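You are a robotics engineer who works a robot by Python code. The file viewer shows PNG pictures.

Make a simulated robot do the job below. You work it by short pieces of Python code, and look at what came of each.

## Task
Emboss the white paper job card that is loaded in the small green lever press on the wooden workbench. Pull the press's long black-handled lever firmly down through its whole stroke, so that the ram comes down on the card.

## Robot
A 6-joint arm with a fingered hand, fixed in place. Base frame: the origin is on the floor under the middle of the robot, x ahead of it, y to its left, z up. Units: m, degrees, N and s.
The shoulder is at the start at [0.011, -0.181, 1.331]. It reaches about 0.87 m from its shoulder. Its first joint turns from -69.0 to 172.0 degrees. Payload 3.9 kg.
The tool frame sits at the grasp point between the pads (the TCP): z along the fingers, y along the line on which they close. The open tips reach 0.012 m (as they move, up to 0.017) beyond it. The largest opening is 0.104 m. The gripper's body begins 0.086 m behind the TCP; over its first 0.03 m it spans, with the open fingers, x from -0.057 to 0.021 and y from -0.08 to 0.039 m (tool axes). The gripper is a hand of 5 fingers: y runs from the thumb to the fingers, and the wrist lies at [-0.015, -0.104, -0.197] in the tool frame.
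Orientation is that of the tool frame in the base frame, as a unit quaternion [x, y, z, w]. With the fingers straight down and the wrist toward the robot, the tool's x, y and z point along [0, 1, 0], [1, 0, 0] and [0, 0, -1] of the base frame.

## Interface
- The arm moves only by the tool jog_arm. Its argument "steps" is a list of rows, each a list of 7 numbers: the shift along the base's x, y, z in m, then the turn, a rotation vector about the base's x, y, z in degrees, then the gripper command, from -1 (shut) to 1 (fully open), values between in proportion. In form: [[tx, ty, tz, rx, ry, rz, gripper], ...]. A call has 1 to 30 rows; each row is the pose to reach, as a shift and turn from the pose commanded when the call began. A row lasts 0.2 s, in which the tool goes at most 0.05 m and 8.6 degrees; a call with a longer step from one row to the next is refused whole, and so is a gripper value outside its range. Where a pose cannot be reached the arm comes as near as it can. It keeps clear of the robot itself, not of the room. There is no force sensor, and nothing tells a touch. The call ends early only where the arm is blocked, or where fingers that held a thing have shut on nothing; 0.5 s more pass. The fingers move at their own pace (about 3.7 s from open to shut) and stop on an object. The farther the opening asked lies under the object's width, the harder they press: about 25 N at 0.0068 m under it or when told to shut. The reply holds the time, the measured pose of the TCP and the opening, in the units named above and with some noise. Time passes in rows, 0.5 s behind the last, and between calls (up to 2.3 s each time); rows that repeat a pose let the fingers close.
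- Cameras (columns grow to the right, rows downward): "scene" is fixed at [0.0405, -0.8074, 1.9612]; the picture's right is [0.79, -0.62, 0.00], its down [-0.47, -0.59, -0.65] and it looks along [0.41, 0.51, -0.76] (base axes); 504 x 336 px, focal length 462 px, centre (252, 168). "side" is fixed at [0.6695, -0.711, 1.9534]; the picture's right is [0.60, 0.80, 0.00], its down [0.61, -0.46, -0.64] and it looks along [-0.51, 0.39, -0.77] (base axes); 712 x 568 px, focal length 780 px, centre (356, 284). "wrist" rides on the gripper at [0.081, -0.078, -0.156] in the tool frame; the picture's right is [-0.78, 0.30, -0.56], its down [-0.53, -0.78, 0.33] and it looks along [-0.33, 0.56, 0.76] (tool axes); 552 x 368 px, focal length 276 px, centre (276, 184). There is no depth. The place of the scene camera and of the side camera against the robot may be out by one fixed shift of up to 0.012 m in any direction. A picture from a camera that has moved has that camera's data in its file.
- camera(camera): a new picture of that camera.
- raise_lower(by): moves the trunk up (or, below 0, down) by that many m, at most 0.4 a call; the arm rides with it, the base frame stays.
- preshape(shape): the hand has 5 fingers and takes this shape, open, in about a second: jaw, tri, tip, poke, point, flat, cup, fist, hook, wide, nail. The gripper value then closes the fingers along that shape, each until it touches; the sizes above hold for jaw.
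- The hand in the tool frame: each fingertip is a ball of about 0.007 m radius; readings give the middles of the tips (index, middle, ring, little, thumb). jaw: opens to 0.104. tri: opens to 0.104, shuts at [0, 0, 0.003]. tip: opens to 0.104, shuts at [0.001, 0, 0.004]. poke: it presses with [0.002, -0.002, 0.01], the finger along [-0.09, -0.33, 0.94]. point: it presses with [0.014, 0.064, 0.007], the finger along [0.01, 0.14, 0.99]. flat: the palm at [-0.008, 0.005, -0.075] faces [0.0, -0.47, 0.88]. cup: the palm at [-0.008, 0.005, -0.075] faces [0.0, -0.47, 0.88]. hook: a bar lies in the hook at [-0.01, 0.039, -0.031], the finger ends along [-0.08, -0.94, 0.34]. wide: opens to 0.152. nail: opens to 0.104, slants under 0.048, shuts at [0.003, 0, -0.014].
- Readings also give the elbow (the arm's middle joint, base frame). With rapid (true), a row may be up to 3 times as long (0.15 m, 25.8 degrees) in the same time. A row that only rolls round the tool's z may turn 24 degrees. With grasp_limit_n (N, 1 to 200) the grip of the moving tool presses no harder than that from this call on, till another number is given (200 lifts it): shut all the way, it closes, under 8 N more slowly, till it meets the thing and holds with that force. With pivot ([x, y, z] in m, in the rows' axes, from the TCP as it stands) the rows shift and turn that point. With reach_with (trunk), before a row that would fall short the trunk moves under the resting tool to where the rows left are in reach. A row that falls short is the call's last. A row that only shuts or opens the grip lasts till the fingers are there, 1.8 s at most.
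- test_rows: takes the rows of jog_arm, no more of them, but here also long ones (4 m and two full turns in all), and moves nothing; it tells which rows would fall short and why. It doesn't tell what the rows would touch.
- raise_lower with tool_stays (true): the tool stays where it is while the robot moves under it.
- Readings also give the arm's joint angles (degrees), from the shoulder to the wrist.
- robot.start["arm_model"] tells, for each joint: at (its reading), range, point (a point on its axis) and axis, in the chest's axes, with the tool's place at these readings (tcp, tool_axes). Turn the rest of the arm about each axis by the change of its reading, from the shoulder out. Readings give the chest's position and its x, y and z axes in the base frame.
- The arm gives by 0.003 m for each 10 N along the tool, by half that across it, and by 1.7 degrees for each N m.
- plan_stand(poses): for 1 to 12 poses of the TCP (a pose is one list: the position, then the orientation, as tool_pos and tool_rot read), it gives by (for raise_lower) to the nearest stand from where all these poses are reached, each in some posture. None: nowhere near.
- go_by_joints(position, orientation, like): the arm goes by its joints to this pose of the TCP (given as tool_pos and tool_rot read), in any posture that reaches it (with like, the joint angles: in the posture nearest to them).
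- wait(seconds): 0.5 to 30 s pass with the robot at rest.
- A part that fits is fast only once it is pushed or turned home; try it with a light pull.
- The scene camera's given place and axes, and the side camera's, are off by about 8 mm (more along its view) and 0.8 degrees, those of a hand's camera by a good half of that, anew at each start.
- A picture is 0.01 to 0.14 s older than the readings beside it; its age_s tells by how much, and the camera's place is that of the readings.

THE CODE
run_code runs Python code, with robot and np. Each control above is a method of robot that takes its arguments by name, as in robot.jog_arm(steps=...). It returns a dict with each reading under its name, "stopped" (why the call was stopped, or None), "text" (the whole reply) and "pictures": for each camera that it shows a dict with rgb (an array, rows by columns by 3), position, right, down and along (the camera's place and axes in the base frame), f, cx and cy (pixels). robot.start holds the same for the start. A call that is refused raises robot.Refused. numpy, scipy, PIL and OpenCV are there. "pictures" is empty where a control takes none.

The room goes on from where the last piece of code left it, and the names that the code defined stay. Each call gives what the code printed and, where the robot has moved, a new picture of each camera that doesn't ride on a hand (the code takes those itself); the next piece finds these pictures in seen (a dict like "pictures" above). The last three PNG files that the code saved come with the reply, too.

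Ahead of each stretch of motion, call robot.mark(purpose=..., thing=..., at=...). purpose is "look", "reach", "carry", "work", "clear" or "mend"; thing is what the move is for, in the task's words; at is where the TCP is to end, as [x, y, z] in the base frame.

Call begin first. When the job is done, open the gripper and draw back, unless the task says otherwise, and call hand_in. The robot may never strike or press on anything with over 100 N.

Request:
begin()

```text
The code runs in /workdir/runs/start0.
clock: 0.0
tool_pos: [0.3065, -0.3162, 1.4724]
tool_rot: [0.707, 0.707, 0.001, 0.0]
opening: 0.1038
shape: jaw
fingertips: [[0.0054, 0.058, 0.0026], [-0.0113, 0.0592, 0.0041], [-0.0274, 0.0594, -0.0001], [-0.0434, 0.0566, -0.0184], [0.0, -0.0591, 0.0018]]
joint angles: [26.8, 136.8, 0.0, 101.2, -45.3, 71.7, -172.0]
elbow: [-0.0723, -0.4097, 1.5615]
trunk travel left (down, up): [-0.433, 0.024]
chest position: [-0.0307, -0.0047, 1.3305]
chest axes: [[1.0, -0.0002, -0.0014], [0.0002, 1.0, 0.0034], [0.0014, -0.0034, 1.0]]
at 0 s; pictures: scene, side
```

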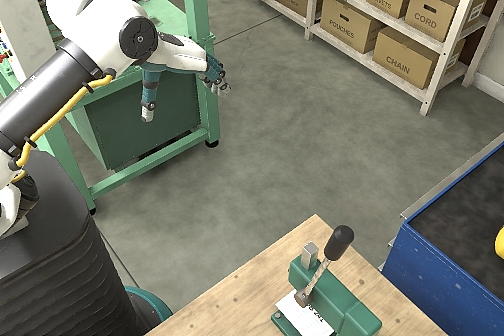

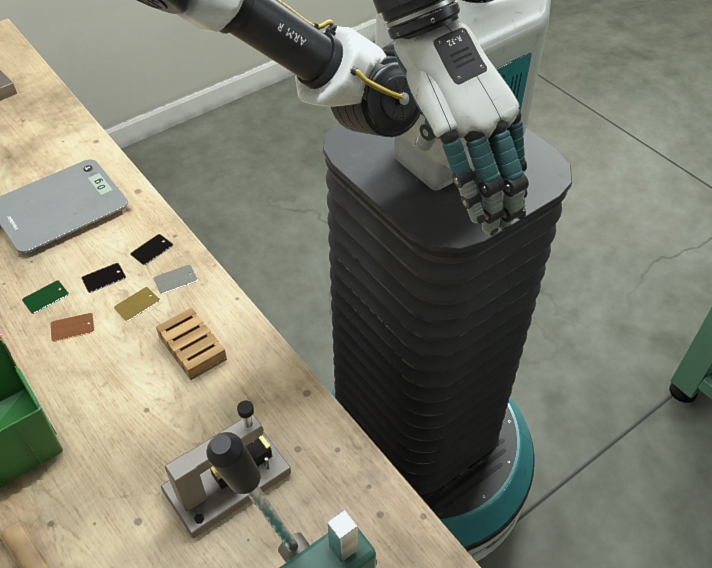

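```python
import numpy as np, json
from PIL import Image
s=robot.start
for k,v in s.items():
    if k!='pictures': print(k, v)
for c,p in s['pictures'].items():
    print(c,{k:v for k,v in p.items() if k!='rgb'})
P={}
for c in ['scene','side','wrist']:
    r=robot.camera(camera=c)
    P[c]=r['pictures'][c]
    print(c,{k:v for k,v in P[c].items() if k!='rgb'})
def crop(p,box,sc,name):
    im=Image.fromarray(p['rgb'].astype(np.uint8)).crop(box)
    im=im.resize((int(im.width*sc),int(im.height*sc)),Image.LANCZOS); im.save(name)
crop(P['scene'],(250,200,410,336),7,'a.png')
crop(P['side'],(150,380,410,568),5,'b.png')
crop(P['wrist'],(0,0,552,368),2,'c.png')
```

```text
stopped None
text clock: 0.0
tool_pos: [0.3065, -0.3162, 1.4724]
tool_rot: [0.707, 0.707, 0.001, 0.0]
opening: 0.1038
shape: jaw
fingertips: [[0.0054, 0.058, 0.0026], [-0.0113, 0.0592, 0.0041], [-0.0274, 0.0594, -0.0001], [-0.0434, 0.0566, -0.0184], [0.0, -0.0591, 0.0018]]
joint angles: [26.8, 136.8, 0.0, 101.2, -45.3, 71.7, -172.0]
elbow: [-0.0723, -0.4097, 1.5615]
trunk travel left (down, up): [-0.433, 0.024]
chest position: [-0.0307, -0.0047, 1.3305]
chest axes: [[1.0, -0.0002, -0.0014], [0.0002, 1.0, 0.0034], [0.0014, -0.0034, 1.0]]
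clock 0.0
tool_pos [0.3065, -0.3162, 1.4724]
tool_rot [0.707, 0.707, 0.001, 0.0]
opening 0.1038
shape jaw
fingertips [[0.0054, 0.058, 0.0026], [-0.0113, 0.0592, 0.0041], [-0.0274, 0.0594, -0.0001], [-0.0434, 0.0566, -0.0184], [0.0, -0.0591, 0.0018]]
joint angles [26.8, 136.8, 0.0, 101.2, -45.3, 71.7, -172.0]
elbow [-0.0723, -0.4097, 1.5615]
trunk travel left (down, up) [-0.433, 0.024]
chest position [-0.0307, -0.0047, 1.3305]
chest axes [[1.0, -0.0002, -0.0014], [0.0002, 1.0, 0.0034], [0.0014, -0.0034, 1.0]]
arm_model {'at': [26.81, 136.83, 0.0, 101.18, -45.26, 71.69, -172.01], 'range': [[-66.0, 170.0], [-23.0, 147.0], [0.0, 0.0], [2.0, 144.0], [-164.0, 164.0], [-115.0, 115.0], [-172.0, 172.0]], 'point': [[0.0409, -0.1071, 0.0014], [0.0409, -0.1768, 0.0017], [0.0083, -0.2445, 0.0665], [-0.0411, -0.4024, 0.2314], [0.0455, -0.4094, 0.2837], [0.2323, -0.3208, 0.3431], [0.2654, -0.321, 0.2993]], 'axis': [[0.0, -1.0, 0.0034], [-0.8928, -0.0015, -0.4504], [0.0, 0.0, 0.0], [-0.3082, 0.7314, 0.6084], [0.9396, 0.1337, 0.3152], [-0.111, 0.9898, -0.0891], [0.6027, -0.0043, -0.7979]], 'slides': [False, False, False, False, False, False, False], 'tcp': [0.337, -0.3068, 0.1459], 'tool_axes': [[-0.0001, 1.0, -0.0054], [1.0, 0.0001, 0.0011], [0.0011, -0.0054, -1.0]]}
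scene {'position': array([ 0.0405, -0.8074,  1.9612]), 'right': array([ 0.7851, -0.6194,  0.    ]), 'down': array([-0.4684, -0.5937, -0.6544]), 'along': array([ 0.4053,  0.5137, -0.7562]), 'f': 461.6, 'cx': 252.0, 'cy': 168.0, 'age_s': 0.021}
wrist {'position': array([ 0.2277, -0.2369,  1.6286]), 'right': array([ 0.2959, -0.7767,  0.556 ]), 'down': array([-0.7763, -0.5347, -0.3338]), 'along': array([ 0.5566, -0.3329, -0.7612]), 'f': 275.9, 'cx': 276.0, 'cy': 184.0, 'age_s': 0.023}
side {'position': array([ 0.6695, -0.711 ,  1.9534]), 'right': array([0.6018, 0.7986, 0.    ]), 'down': array([ 0.6115, -0.4608, -0.6432]), 'along': array([-0.5137,  0.3871, -0.7657]), 'f': 780.3, 'cx': 356.0, 'cy': 284.0, 'age_s': 0.026}
scene {'position': array([ 0.0405, -0.8074,  1.9612]), 'right': array([ 0.7851, -0.6194,  0.    ]), 'down': array([-0.4684, -0.5937, -0.6544]), 'along': array([ 0.4053,  0.5137, -0.7562]), 'f': 461.6, 'cx': 252.0, 'cy': 168.0, 'age_s': 0.021}
side {'position': array([ 0.6695, -0.711 ,  1.9534]), 'right': array([0.6018, 0.7986, 0.    ]), 'down': array([ 0.6115, -0.4608, -0.6432]), 'along': array([-0.5137,  0.3871, -0.7657]), 'f': 780.3, 'cx': 356.0, 'cy': 284.0, 'age_s': 0.026}
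wrist {'position': array([ 0.2277, -0.2369,  1.6286]), 'right': array([ 0.2959, -0.7767,  0.556 ]), 'down': array([-0.7763, -0.5347, -0.3338]), 'along': array([ 0.5566, -0.3329, -0.7612]), 'f': 275.9, 'cx': 276.0, 'cy': 184.0, 'age_s': 0.023}
at 0 s; pictures: a.png, b.png, c.png
```

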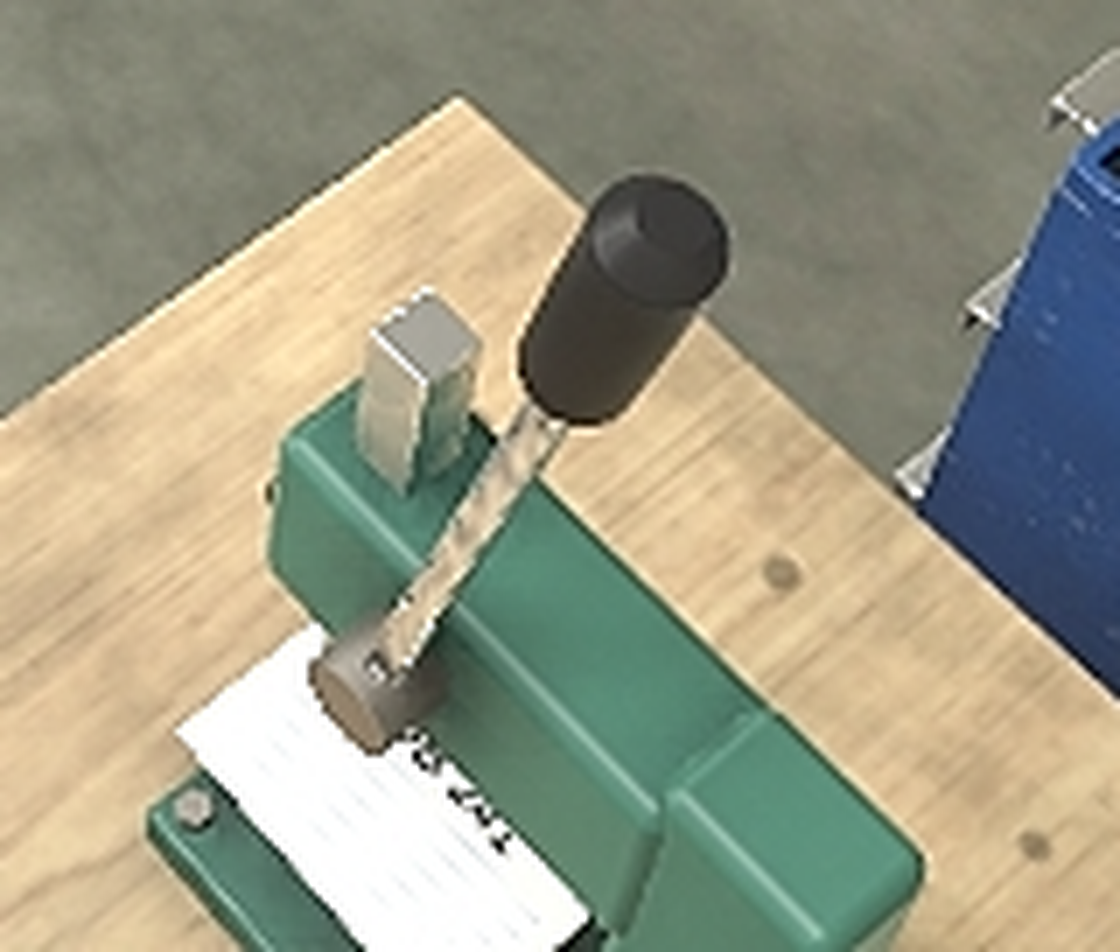

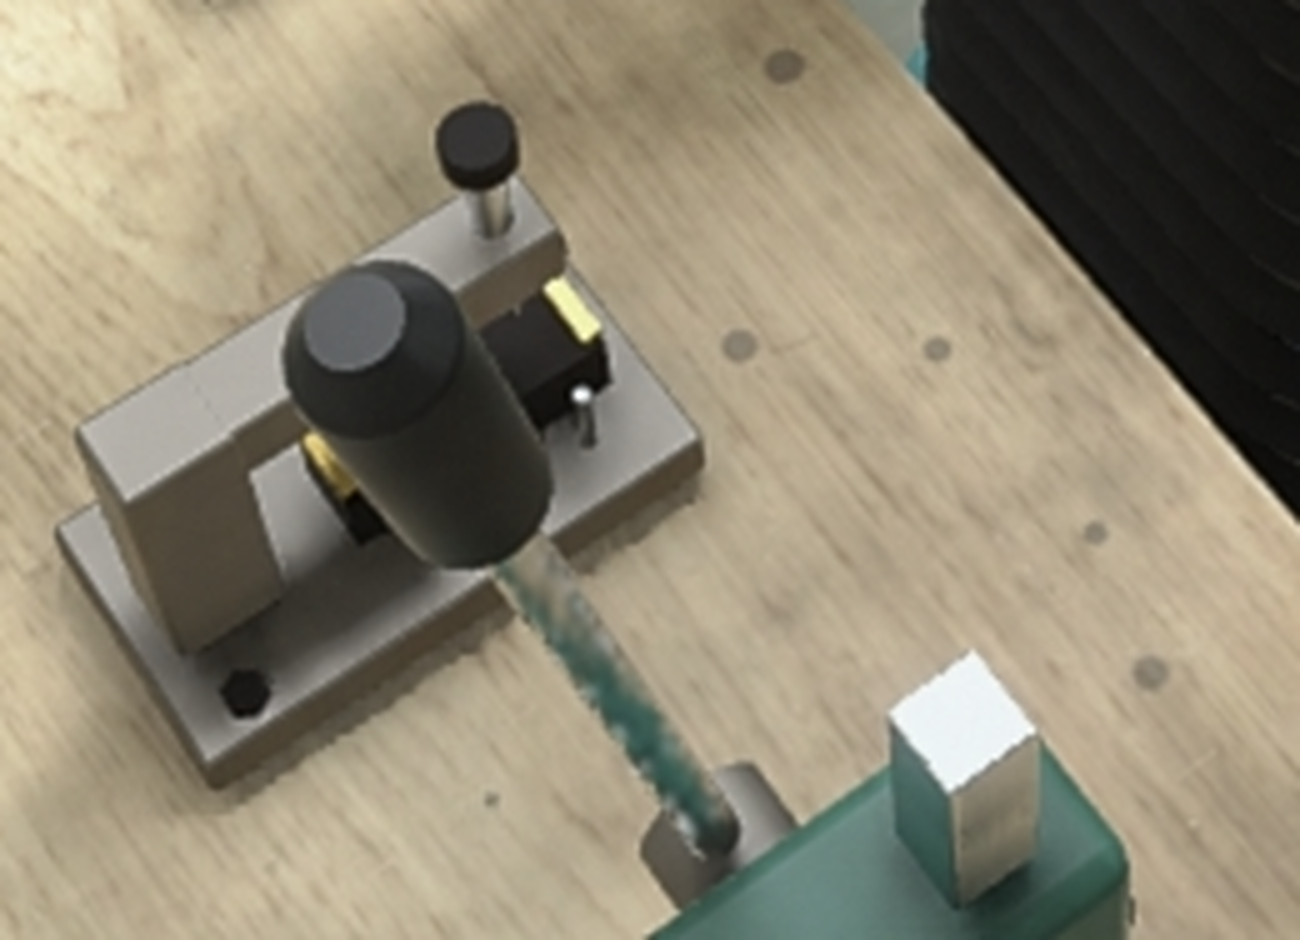

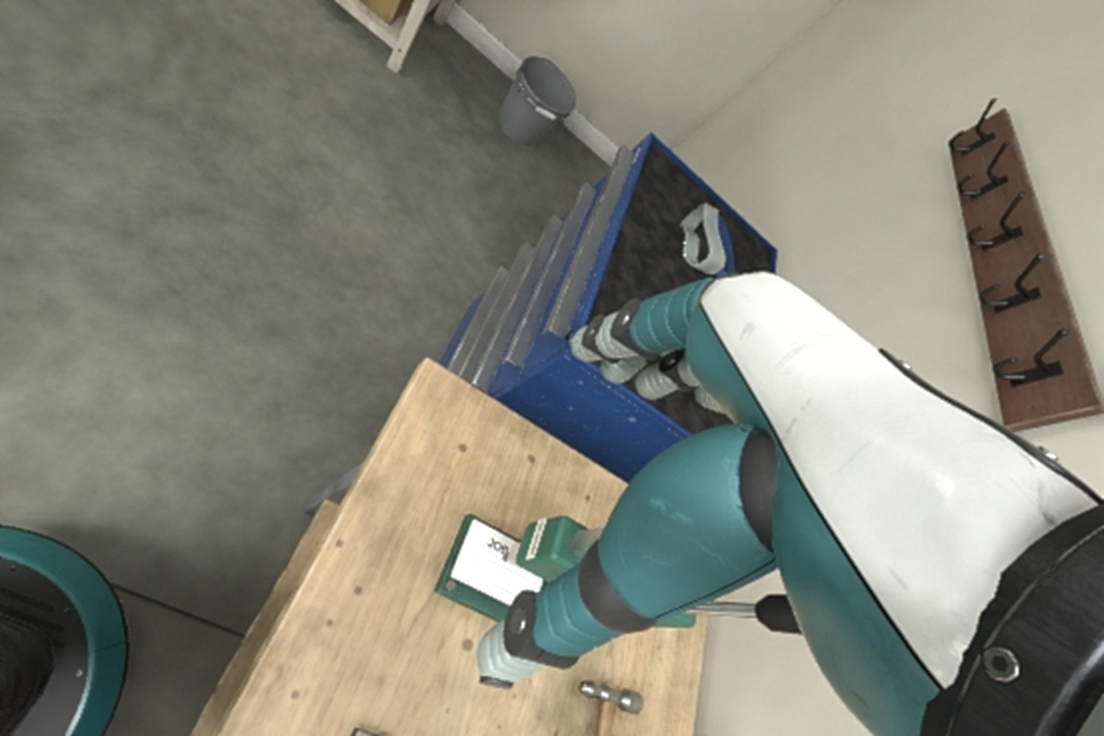

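```python
def ray(p,u,v):
    d=p['along']+p['right']*(u-p['cx'])/p['f']+p['down']*(v-p['cy'])/p['f']
    return np.array(p['position']),d/np.linalg.norm(d)
def tri(*rs):
    A=np.zeros((3,3));b=np.zeros(3)
    for o,d in rs:
        M=np.eye(3)-np.outer(d,d);A+=M;b+=M@o
    x=np.linalg.solve(A,b)
    return x,[round(float(np.linalg.norm(np.cross(x-o,d))),4) for o,d in rs]
def proj(p,X):
    d=np.array(X)-p['position'];z=d@p['along']
    return np.array([p['cx']+p['f']*(d@p['right'])/z,p['cy']+p['f']*(d@p['down'])/z])
np.set_printoptions(precision=4,suppress=True)
sc=lambda x,y:ray(P['scene'],250+x/7,200+y/7)
sd=lambda x,y:ray(P['side'],150+x/5,380+y/5)
wr=lambda x,y:ray(P['wrist'],x/2,y/2)
print('htop',tri(sc(678,218),sd(355,320)))
print('ramtop',tri(sc(425,338),sd(963,720)))
print('leverbase',tri(sc(390,665),sd(712,835)))
print('handlebottom',tri(sc(572,372),sd(484,495)))
for a,b in [((428,287),(1037,732)),((480,343),(952,792)),((423,385),(889,716)),((370,332),(972,652))]:
    print('ramc',tri(sc(*a),sd(*b)))
print('table corner',tri(sc(458,97),wr(427,358)))
print('card corner',tri(sc(175,733),wr(450,575)))
print('bolt',tri(sc(194,806),wr(451,586)))
crop(P['wrist'],(200,230,420,368),6,'c.png')
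crop(P['scene'],(0,0,504,336),2.5,'a.png')
crop(P['side'],(0,0,712,568),2,'b.png')
```

```text
htop (array([ 0.3691, -0.6126,  1.4083]), [0.0046, 0.0046])
ramtop (array([ 0.4078, -0.5259,  1.2071]), [0.0056, 0.0056])
leverbase (array([ 0.3684, -0.5653,  1.1276]), [0.0056, 0.0056])
handlebottom (array([ 0.3682, -0.5982,  1.3291]), [0.0049, 0.0049])
ramc (array([ 0.4189, -0.5155,  1.2081]), [0.006, 0.006])
ramc (array([ 0.4184, -0.5362,  1.2072]), [0.0057, 0.0057])
ramc (array([ 0.398 , -0.5364,  1.2066]), [0.0062, 0.0062])
ramc (array([ 0.3974, -0.5158,  1.2073]), [0.0059, 0.0059])
table corner (array([ 0.6171, -0.3508,  0.9469]), [0.0002, 0.0002])
card corner (array([ 0.3608, -0.491 ,  0.9811]), [0.0048, 0.0048])
bolt (array([ 0.3557, -0.5065,  0.959 ]), [0.0037, 0.0037])
at 0 s; pictures: c.png, a.png, b.png
```

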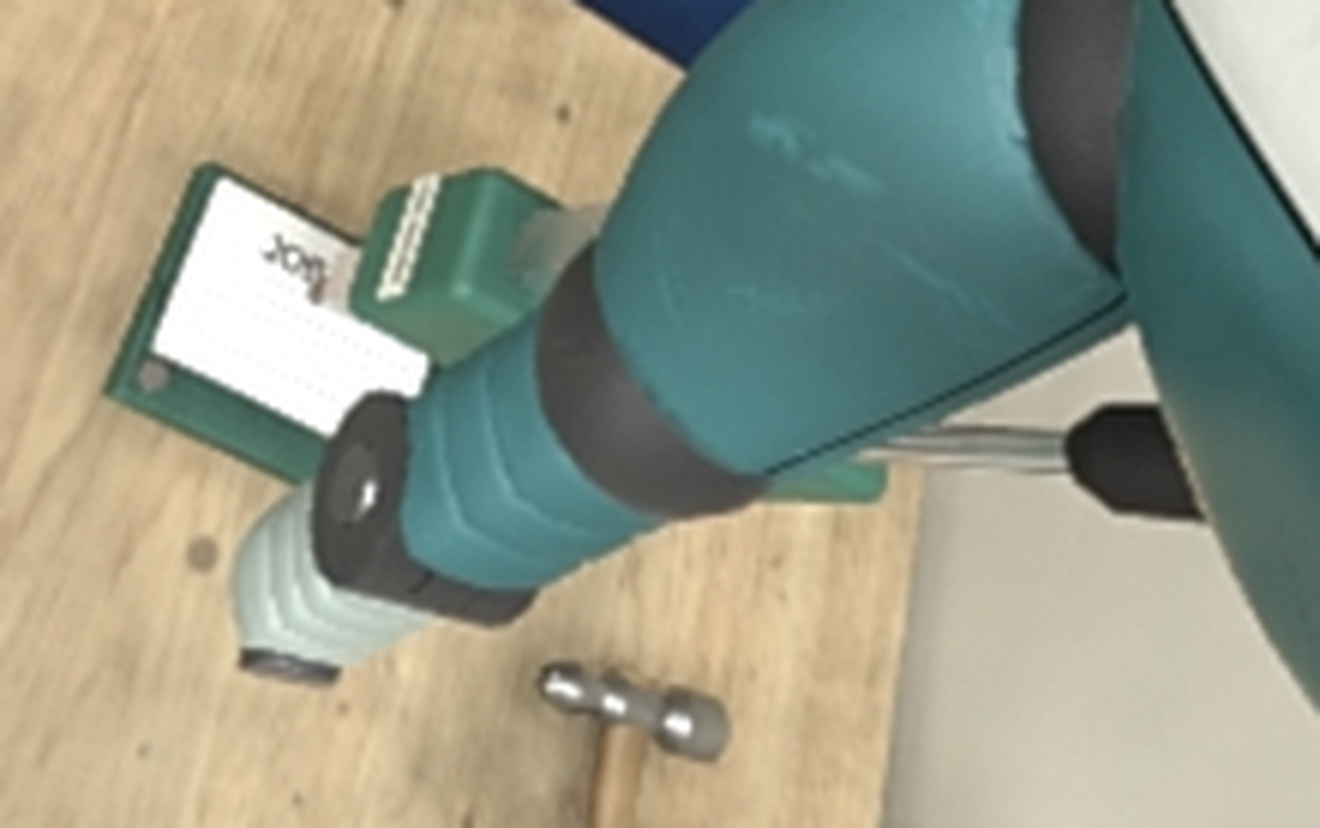

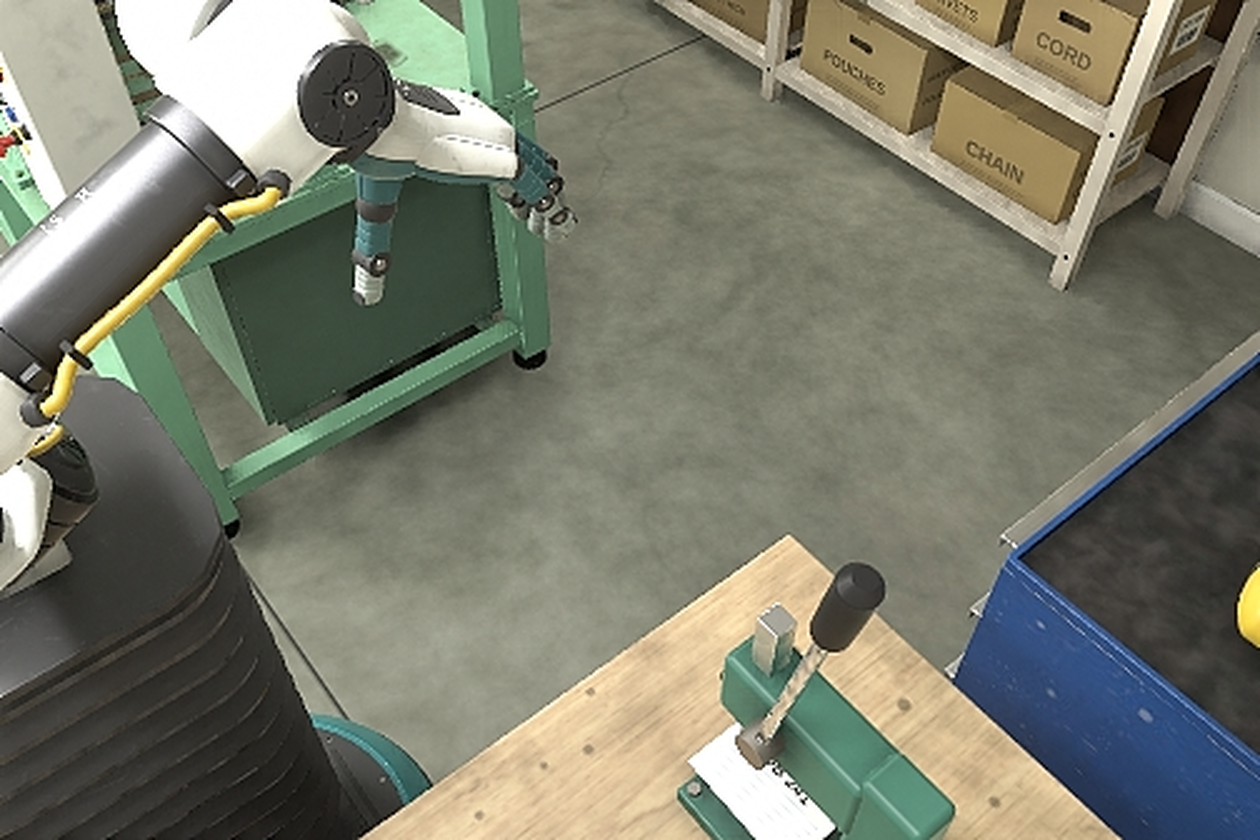

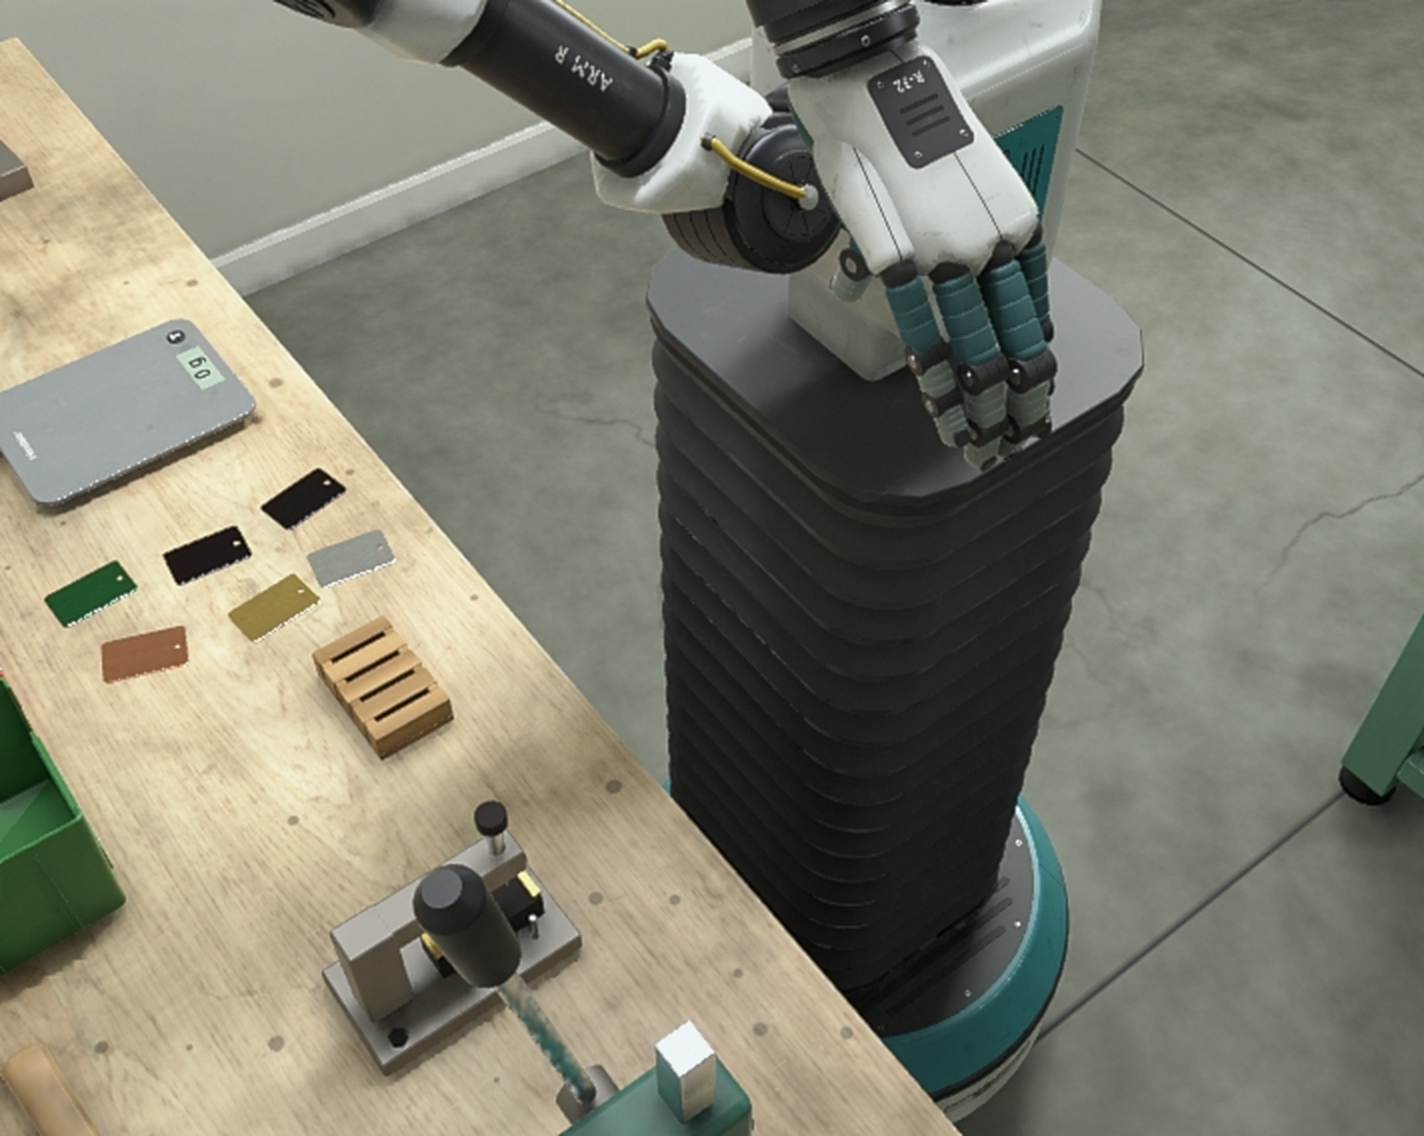

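```python
from scipy.spatial.transform import Rotation as R
from scipy.optimize import least_squares
am=s['arm_model']
AT=np.array(am['at']);RG=np.array(am['range']);PT=np.array(am['point']);AX=np.array(am['axis'])
CH=np.array(s['chest position']);CA=np.array(s['chest axes']).T
def fk(q,ch=CH,full=False):
    Rm=np.eye(3);t=np.zeros(3);pts=[]
    for i in range(7):
        pts.append(ch+CA@(Rm@PT[i]+t))
        if np.linalg.norm(AX[i])<.5: continue
        Ri=R.from_rotvec(AX[i]/np.linalg.norm(AX[i])*np.radians(q[i]-AT[i])).as_matrix()
        t=t+Rm@(PT[i]-Ri@PT[i]);Rm=Rm@Ri
    p=ch+CA@(Rm@np.array(am['tcp'])+t);M=CA@Rm@np.array(am['tool_axes']).T
    return (p,M,pts) if full else (p,M)
print(fk(AT,full=True))
idx=[0,1,3,4,5,6]
def ik(p,M,q0,ch=CH,lim=True):
    def f(x):
        q=np.zeros(7);q[idx]=x
        pp,MM=fk(q,ch)
        return np.r_[(pp-p)*1000,R.from_matrix(MM@M.T).as_rotvec()*200]
    lo,hi=(RG[idx,0]-.02,RG[idx,1]+.02) if lim else (-np.ones(6)*720,np.ones(6)*720)
    r=least_squares(f,np.clip(np.array(q0)[idx],lo+1e-3,hi-1e-3),bounds=(lo,hi))
    q=np.zeros(7);q[idx]=r.x
    return q,np.linalg.norm(r.fun)
HUB=np.array([0.368,-0.562,1.113])
def lever(th):
    a=np.radians(th);return np.array([0,np.sin(a),np.cos(a)]),np.array([0,np.cos(a),-np.sin(a)])
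def gpose(th,beta,rad=0.255,bar=np.array([-0.015,0.02,-0.045])):
    u,t=lever(th);b=np.radians(beta)
    z=np.cos(b)*np.array([1,0,0])+np.sin(b)*t
    M=np.c_[u,np.cross(z,u),z]
    return HUB+rad*u-M@bar,M
for beta in [0,20,40,60,80]:
    q=AT.copy();print('beta',beta)
    for th in [-10,10,30,50,70,90,105,120]:
        p,M=gpose(th,beta);q,e=ik(p,M,q,lim=False)
        pts=fk(q,full=True)[2]
        print(th,q.round(0),round(e,1),'elb',pts[3].round(2),'wr',pts[5].round(2))
```

```text
(array([ 0.3064, -0.3121,  1.4749]), array([[ 0.0001,  1.    , -0.0003],
       [ 1.    , -0.0001, -0.002 ],
       [-0.002 , -0.0003, -1.    ]]), [array([ 0.0102, -0.1118,  1.3315]), array([ 0.0102, -0.1815,  1.3315]), array([-0.0224, -0.2494,  1.3962]), array([-0.0716, -0.4079,  1.5606]), array([ 0.0151, -0.4151,  1.6127]), array([ 0.202 , -0.3267,  1.6722]), array([ 0.2351, -0.3268,  1.6283])])
beta 0
-10 [  18.  103.    0.  110. -147.   77.  -10.] 86.1 elb [ 0.02 -0.5   1.41] wr [ 0.31 -0.41  1.43]
10 [   3.  114.    0.  133. -166.   91.    8.] 58.1 elb [ 0.03 -0.48  1.47] wr [ 0.27 -0.33  1.34]
30 [ -17.  123.    0.  146. -187.  107.   11.] 21.2 elb [ 0.09 -0.46  1.5 ] wr [ 0.23 -0.3   1.27]
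50 [ -25.   85.    0.  150. -232.   91.  -34.] 0.0 elb [ 0.03 -0.51  1.29] wr [ 0.22 -0.29  1.18]
70 [ -27.   37.    0.  139. -272.   43.  -48.] 0.0 elb [-0.08 -0.38  1.08] wr [ 0.22 -0.28  1.08]
90 [ -24.   16.    0.  115. -337.   38.  -11.] 0.0 elb [-0.09 -0.27  1.03] wr [ 0.22 -0.31  0.99]
105 [ -21.   18.    0.   95. -352.   52.   -7.] 0.0 elb [-0.07 -0.29  1.03] wr [ 0.22 -0.35  0.93]
120 [ -14.   22.    0.   74. -361.   66.  -10.] 0.0 elb [-0.04 -0.3   1.03] wr [ 0.22 -0.4   0.88]
beta 20
-10 [  36.   89.    0.   65.  -85.   63. -104.] 130.1 elb [ 0.04 -0.51  1.35] wr [ 0.27 -0.61  1.52]
10 [   6.  115.    0.  135. -162.   81.    6.] 107.1 elb [ 0.02 -0.48  1.47] wr [ 0.26 -0.32  1.36]
30 [ -11.  126.    0.  149. -179.   95.   10.] 66.1 elb [ 0.08 -0.45  1.52] wr [ 0.22 -0.29  1.29]
50 [ -34.  128.    0.  153. -203.  108.   -4.] 29.7 elb [ 0.15 -0.44  1.49] wr [ 0.19 -0.28  1.22]
70 [ -54.  120.    0.  148. -232.  107.  -29.] 0.0 elb [ 0.16 -0.47  1.4 ] wr [ 0.18 -0.3   1.14]
90 [ -83.  152.    0.  132. -221.  135.  -27.] 0.0 elb [ 0.3  -0.34  1.34] wr [ 0.18 -0.31  1.05]
105 [ -95.  154.    0.  119. -222.  135.  -36.] 0.0 elb [ 0.3  -0.33  1.27] wr [ 0.18 -0.33  0.98]
120 [-105.  153.    0.  103. -223.  130.  -44.] 0.0 elb [ 0.29 -0.33  1.22] wr [ 0.18 -0.37  0.93]
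beta 40
-10 [  16.   83.    0.   46.  -22.   68. -163.] 99.3 elb [ 0.05 -0.51  1.3 ] wr [ 0.25 -0.73  1.39]
10 [  22.   84.    0.   63.  -41.   63. -163.] 133.6 elb [ 0.05 -0.51  1.31] wr [ 0.29 -0.64  1.44]
30 [  -0.  128.    0.  150. -167.   76.    3.] 111.5 elb [ 0.04 -0.44  1.54] wr [ 0.21 -0.28  1.33]
50 [ -18.  132.    0.  156. -184.   86.   -6.] 66.0 elb [ 0.11 -0.43  1.53] wr [ 0.18 -0.27  1.27]
70 [ -40.  124.    0.  154. -207.   91.  -28.] 29.1 elb [ 0.15 -0.45  1.46] wr [ 0.18 -0.28  1.2 ]
90 [ -64.  131.    0.  144. -222.  101.  -38.] 0.0 elb [ 0.22 -0.43  1.4 ] wr [ 0.17 -0.31  1.12]
105 [ -83.  150.    0.  131. -212.  117.  -36.] 0.0 elb [ 0.3  -0.35  1.33] wr [ 0.17 -0.32  1.05]
120 [ -95.  153.    0.  117. -209.  118.  -43.] 0.0 elb [ 0.3  -0.33  1.27] wr [ 0.17 -0.34  0.99]
beta 60
-10 [  11.   82.    0.   45.  -11.   80. -171.] 59.0 elb [ 0.05 -0.51  1.29] wr [ 0.24 -0.74  1.36]
10 [  17.   83.    0.   59.  -28.   76. -174.] 94.1 elb [ 0.05 -0.51  1.3 ] wr [ 0.29 -0.67  1.41]
30 [  21.   84.    0.   80.  -52.   67. -165.] 115.5 elb [ 0.05 -0.51  1.31] wr [ 0.32 -0.55  1.45]
50 [  -0.  132.    0.  149. -158.   51.  -26.] 97.9 elb [ 0.04 -0.43  1.55] wr [ 0.2  -0.27  1.34]
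70 [ -19.  128.    0.  151. -175.   60.  -37.] 47.5 elb [ 0.1  -0.44  1.52] wr [ 0.2  -0.28  1.27]
90 [ -40.  119.    0.  147. -195.   68.  -54.] 6.7 elb [ 0.14 -0.47  1.44] wr [ 0.19 -0.3   1.18]
105 [ -70.  151.    0.  139. -195.   95.  -35.] 0.0 elb [ 0.29 -0.34  1.4 ] wr [ 0.18 -0.3   1.11]
120 [ -85.  158.    0.  126. -188.  101.  -39.] 0.0 elb [ 0.32 -0.3   1.33] wr [ 0.18 -0.31  1.05]
beta 80
-10 [   7.   82.    0.   45.   -4.   91. -174.] 15.5 elb [ 0.05 -0.51  1.29] wr [ 0.24 -0.75  1.34]
10 [  16.   83.    0.   57.  -24.   88. -177.] 51.4 elb [ 0.05 -0.51  1.3 ] wr [ 0.28 -0.69  1.4 ]
30 [  19.   84.    0.   76.  -44.   80. -173.] 75.3 elb [ 0.05 -0.51  1.31] wr [ 0.32 -0.58  1.44]
50 [  17.   86.    0.  100.  -69.   70. -158.] 78.4 elb [ 0.05 -0.51  1.32] wr [ 0.32 -0.43  1.43]
70 [   4.   96.    0.  126. -104.   53. -129.] 54.5 elb [ 0.04 -0.51  1.37] wr [ 0.27 -0.31  1.35]
90 [ -25.  122.    0.  140. -156.   43.  -75.] 5.9 elb [ 0.11 -0.46  1.48] wr [ 0.22 -0.3   1.24]
105 [ -18.   74.    0.  135. -158.   64. -132.] 0.0 elb [ 0.01 -0.5   1.24] wr [ 0.22 -0.28  1.17]
120 [ -22.   55.    0.  130. -178.   66. -152.] 0.0 elb [-0.03 -0.45  1.15] wr [ 0.22 -0.28  1.1 ]
at 0 s; pictures: none, as the robot has not moved
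```

```python
def onz(r,z): o,d=r; return o+d*(z-o[2])/d[2]
print('back edge',onz(wr(708,620),0.947),onz(wr(695,730),0.947))
print('front edge',onz(wr(427,358),0.947),onz(wr(220,730),0.947))
S2=lambda x,y:ray(P['side'],x/2,y/2)
print('front edge side',onz(S2(20,42),0.947),onz(S2(962,1134),0.947))
print('punch base',[onz(S2(*a),0.96) for a in [(580,935),(385,1065),(322,972)]])
BAR=np.array([-0.015,0.003,-0.058])
ths=[-10,5,20,35,50,65,80,95,110]
for drop in [0.1,0.15,0.2,0.25]:
  ch=CH-[0,0,drop]
  for beta in [50,65,80,95]:
    p,M=gpose(50,beta,bar=BAR)
    q,e=ik(p,M,[10,130,0,100,-90,70,-100],ch)
    out={}
    for seq in (ths[4::-1],ths[4:]):
        qq=q.copy()
        for th in seq:
            p,M=gpose(th,beta,bar=BAR);qq,e=ik(p,M,qq,ch);out[th]=(qq,e)
    print('drop',drop,'beta',beta,'maxerr',round(max(v[1] for v in out.values()),1))
    if max(v[1] for v in out.values())<15:
        for th in ths:
            pts=fk(out[th][0],ch,True)[2]
            print('   ',th,out[th][0].round(0),round(out[th][1],1),'elb',pts[3].round(2),'wr',pts[5].round(2))
```

```text
back edge [ 0.4852 -0.9547  0.947 ] [ 0.3288 -0.9583  0.947 ]
front edge [ 0.6173 -0.3508  0.947 ] [ 0.1599 -0.3491  0.947 ]
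front edge side [-1.1395 -0.3658  0.947 ] [ 0.4725 -0.3605  0.947 ]
punch base [array([ 0.2136, -0.4822,  0.96  ]), array([ 0.214 , -0.6363,  0.96  ]), array([ 0.1305, -0.6383,  0.96  ])]
drop 0.1 beta 50 maxerr 80.4
drop 0.1 beta 65 maxerr 62.2
drop 0.1 beta 80 maxerr 40.0
drop 0.1 beta 95 maxerr 14.6
    -10 [  80.   65.    0.   18.  -64.  115. -155.] 6.0 elb [ 0.15 -0.48  1.24] wr [ 0.27 -0.75  1.34]
    5 [  59.   69.    0.   46.  -52.  106. -153.] 0.0 elb [ 0.13 -0.49  1.2 ] wr [ 0.27 -0.69  1.38]
    20 [  33.   84.    0.   69.  -38.   90. -161.] 1.5 elb [ 0.06 -0.51  1.22] wr [ 0.27 -0.61  1.4 ]
    35 [  33.   84.    0.   82.  -50.   87. -159.] 11.0 elb [ 0.05 -0.51  1.22] wr [ 0.29 -0.54  1.42]
    50 [  31.   85.    0.   96.  -63.   83. -156.] 14.6 elb [ 0.05 -0.51  1.22] wr [ 0.29 -0.46  1.4 ]
    65 [  25.   86.    0.  109.  -76.   78. -151.] 12.0 elb [ 0.05 -0.51  1.23] wr [ 0.29 -0.39  1.36]
    80 [  16.   90.    0.  120.  -91.   72. -146.] 3.4 elb [ 0.04 -0.51  1.24] wr [ 0.28 -0.33  1.3 ]
    95 [  15.   73.    0.  127. -117.   89. -147.] 0.0 elb [ 0.06 -0.5   1.15] wr [ 0.27 -0.3   1.24]
    110 [   7.   63.    0.  131. -140.   96. -155.] 0.0 elb [ 0.06 -0.48  1.09] wr [ 0.27 -0.27  1.16]
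drop 0.15 beta 50 maxerr 57.2
drop 0.15 beta 65 maxerr 42.1
drop 0.15 beta 80 maxerr 20.8
drop 0.15 beta 95 maxerr 8.4
    -10 [ -48.  115.    0.   21.   62.  115. -171.] 0.1 elb [ 0.13 -0.48  1.25] wr [ 0.27 -0.75  1.34]
    5 [   2.  104.    0.   56.    6.   91. -172.] 8.4 elb [ 0.04 -0.5   1.26] wr [ 0.26 -0.68  1.38]
    20 [  13.  102.    0.   69.  -13.   84. -171.] 0.0 elb [ 0.02 -0.5   1.26] wr [ 0.27 -0.61  1.4 ]
    35 [  24.   98.    0.   82.  -34.   79. -165.] 0.0 elb [ 0.02 -0.51  1.24] wr [ 0.27 -0.54  1.41]
    50 [  28.   95.    0.   95.  -52.   77. -158.] 0.0 elb [ 0.02 -0.51  1.22] wr [ 0.27 -0.46  1.39]
    65 [  25.   96.    0.  107.  -66.   73. -154.] 0.0 elb [ 0.02 -0.51  1.23] wr [ 0.27 -0.39  1.35]
    80 [  14.  105.    0.  118.  -77.   63. -149.] 0.0 elb [ 0.02 -0.5   1.27] wr [ 0.27 -0.34  1.3 ]
    95 [  -2.  121.    0.  125.  -92.   48. -136.] 0.0 elb [ 0.05 -0.46  1.35] wr [ 0.27 -0.3   1.24]
    110 [ -22.  147.    0.  129. -117.   37. -101.] 0.0 elb [ 0.14 -0.36  1.43] wr [ 0.27 -0.27  1.16]
drop 0.2 beta 50 maxerr 35.5
drop 0.2 beta 65 maxerr 22.4
drop 0.2 beta 80 maxerr 3.4
    -10 [  -8.  109.    0.   43.   25.   86. -165.] 0.0 elb [ 0.05 -0.5   1.23] wr [ 0.24 -0.72  1.34]
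    5 [  13.  105.    0.   59.   -2.   76. -164.] 0.0 elb [ 0.02 -0.5   1.22] wr [ 0.24 -0.66  1.38]
    20 [  26.  101.    0.   73.  -24.   71. -159.] 0.0 elb [ 0.01 -0.51  1.2 ] wr [ 0.24 -0.59  1.39]
    35 [  34.   97.    0.   86.  -44.   70. -153.] 0.0 elb [ 0.01 -0.51  1.18] wr [ 0.24 -0.51  1.39]
    50 [  40.   92.    0.   98.  -63.   73. -147.] 0.0 elb [ 0.03 -0.51  1.16] wr [ 0.24 -0.44  1.37]
    65 [  41.   87.    0.  110.  -80.   77. -144.] 2.2 elb [ 0.04 -0.51  1.14] wr [ 0.24 -0.38  1.33]
    80 [  32.   91.    0.  121.  -92.   74. -142.] 3.4 elb [ 0.03 -0.51  1.15] wr [ 0.24 -0.33  1.28]
    95 [  19.   98.    0.  130. -106.   67. -137.] 1.8 elb [ 0.02 -0.51  1.18] wr [ 0.24 -0.3   1.21]
    110 [  10.   93.    0.  136. -127.   74. -137.] 0.0 elb [ 0.04 -0.51  1.15] wr [ 0.24 -0.28  1.14]
drop 0.2 beta 95 maxerr 10.2
    -10 [ -43.  117.    0.   19.   62.  112. -164.] 10.2 elb [ 0.14 -0.48  1.22] wr [ 0.26 -0.74  1.33]
    5 [  -8.  113.    0.   48.   19.   96. -172.] 7.6 elb [ 0.06 -0.49  1.26] wr [ 0.27 -0.68  1.38]
    20 [   8.  111.    0.   65.   -3.   86. -172.] 4.9 elb [ 0.02 -0.49  1.25] wr [ 0.27 -0.61  1.4 ]
    35 [  15.  111.    0.   78.  -19.   78. -171.] 0.0 elb [ 0.01 -0.49  1.25] wr [ 0.27 -0.54  1.41]
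    50 [  19.  111.    0.   91.  -35.   72. -167.] 0.0 elb [ 0.   -0.49  1.25] wr [ 0.27 -0.46  1.39]
    65 [  19.  112.    0.  103.  -50.   66. -161.] 0.0 elb [-0.   -0.49  1.26] wr [ 0.27 -0.39  1.35]
    80 [  14.  116.    0.  114.  -65.   60. -155.] 0.0 elb [ 0.   -0.48  1.28] wr [ 0.27 -0.34  1.3 ]
    95 [   4.  124.    0.  122.  -81.   51. -144.] 0.0 elb [ 0.03 -0.46  1.32] wr [ 0.27 -0.3   1.24]
    110 [ -11.  139.    0.  128. -103.   43. -121.] 0.0 elb [ 0.09 -0.4   1.37] wr [ 0.27 -0.27  1.16]
drop 0.25 beta 50 maxerr 28.1
drop 0.25 beta 65 maxerr 12.0
    -10 [   9.  109.    0.   50.    6.   67. -153.] 0.0 elb [ 0.02 -0.49  1.19] wr [ 0.21 -0.69  1.35]
    5 [  22.  107.    0.   64.  -14.   61. -152.] 0.0 elb [ 0.   -0.5   1.18] wr [ 0.21 -0.62  1.37]
    20 [  31.  105.    0.   77.  -32.   58. -149.] 0.0 elb [-0.01 -0.5   1.17] wr [ 0.21 -0.55  1.38]
    35 [  37.  103.    0.   89.  -50.   57. -145.] 0.0 elb [-0.01 -0.5   1.16] wr [ 0.21 -0.48  1.37]
    50 [  41.   99.    0.  102.  -67.   60. -140.] 0.0 elb [-0.   -0.51  1.14] wr [ 0.21 -0.42  1.34]
    65 [  47.   89.    0.  113.  -87.   70. -137.] 2.2 elb [ 0.03 -0.51  1.1 ] wr [ 0.21 -0.36  1.3 ]
    80 [  38.   93.    0.  124.  -98.   68. -136.] 8.1 elb [ 0.02 -0.51  1.11] wr [ 0.22 -0.32  1.24]
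    95 [  25.  102.    0.  134. -112.   61. -130.] 12.0 elb [ 0.01 -0.5   1.16] wr [ 0.22 -0.29  1.18]
    110 [   4.  122.    0.  142. -139.   53. -105.] 11.4 elb [ 0.03 -0.46  1.26] wr [ 0.22 -0.28  1.1 ]
drop 0.25 beta 80 maxerr 0.0
    -10 [ -23.  117.    0.   27.   42.   95. -161.] 0.0 elb [ 0.1  -0.48  1.21] wr [ 0.24 -0.72  1.34]
    5 [   3.  115.    0.   52.   11.   81. -166.] 0.0 elb [ 0.03 -0.48  1.22] wr [ 0.24 -0.66  1.38]
    20 [  15.  113.    0.   67.   -8.   72. -165.] 0.0 elb [ 0.   -0.49  1.22] wr [ 0.24 -0.59  1.39]
    35 [  23.  112.    0.   81.  -25.   66. -163.] 0.0 elb [-0.01 -0.49  1.21] wr [ 0.24 -0.51  1.39]
    50 [  27.  112.    0.   94.  -41.   62. -159.] 0.0 elb [-0.02 -0.49  1.2 ] wr [ 0.24 -0.44  1.37]
    65 [  27.  111.    0.  106.  -57.   59. -154.] 0.0 elb [-0.02 -0.49  1.2 ] wr [ 0.24 -0.38  1.33]
    80 [  25.  112.    0.  117.  -74.   57. -148.] 0.0 elb [-0.01 -0.49  1.21] wr [ 0.24 -0.33  1.27]
    95 [  18.  115.    0.  126.  -92.   55. -139.] 0.0 elb [-0.   -0.48  1.22] wr [ 0.24 -0.3   1.21]
    110 [   5.  123.    0.  133. -114.   52. -124.] 0.0 elb [ 0.02 -0.46  1.27] wr [ 0.24 -0.28  1.14]
drop 0.25 beta 95 maxerr 22.6
at 0 s; pictures: none, as the robot has not moved
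```

```python
from PIL import ImageDraw
def avg(c,n=6):
    ps=[robot.camera(camera=c) for _ in range(n)]
    p=dict(ps[-1]['pictures'][c]);p['rgb']=np.mean([q['pictures'][c]['rgb'].astype(float) for q in ps],0)
    return p,ps[-1]
A0={}
for c in ['scene','side','wrist']: A0[c],r0=avg(c)
print(r0['text'])
def show(p,box,k,name,pts=[],rad=None):
    im=Image.fromarray(np.clip(p['rgb'],0,255).astype(np.uint8)).crop(box)
    im=im.resize((int(im.width*k),int(im.height*k)),Image.BICUBIC);d=ImageDraw.Draw(im)
    for X in pts:
        u,v=proj(p,X);u=(u-box[0])*k;v=(v-box[1])*k
        rr=3 if rad is None else rad*p['f']/((X-p['position'])@p['along'])*k
        d.ellipse([u-rr,v-rr,u+rr,v+rr],outline=(255,0,0))
    im.save(name)
M0=R.from_quat(s['tool_rot']).as_matrix();p0=np.array(s['tool_pos'])
tips0=[p0+M0@np.array(t) for t in s['fingertips']]
show(A0['scene'],(110,10,250,135),8,'a.png',tips0,0.007)
show(A0['side'],(400,110,550,250),8,'b.png',tips0,0.007)
show(A0['wrist'],(130,140,400,368),5,'c.png',tips0,0.007)
```

```text
taken
at 0 s; pictures: a.png, b.png, c.png
```

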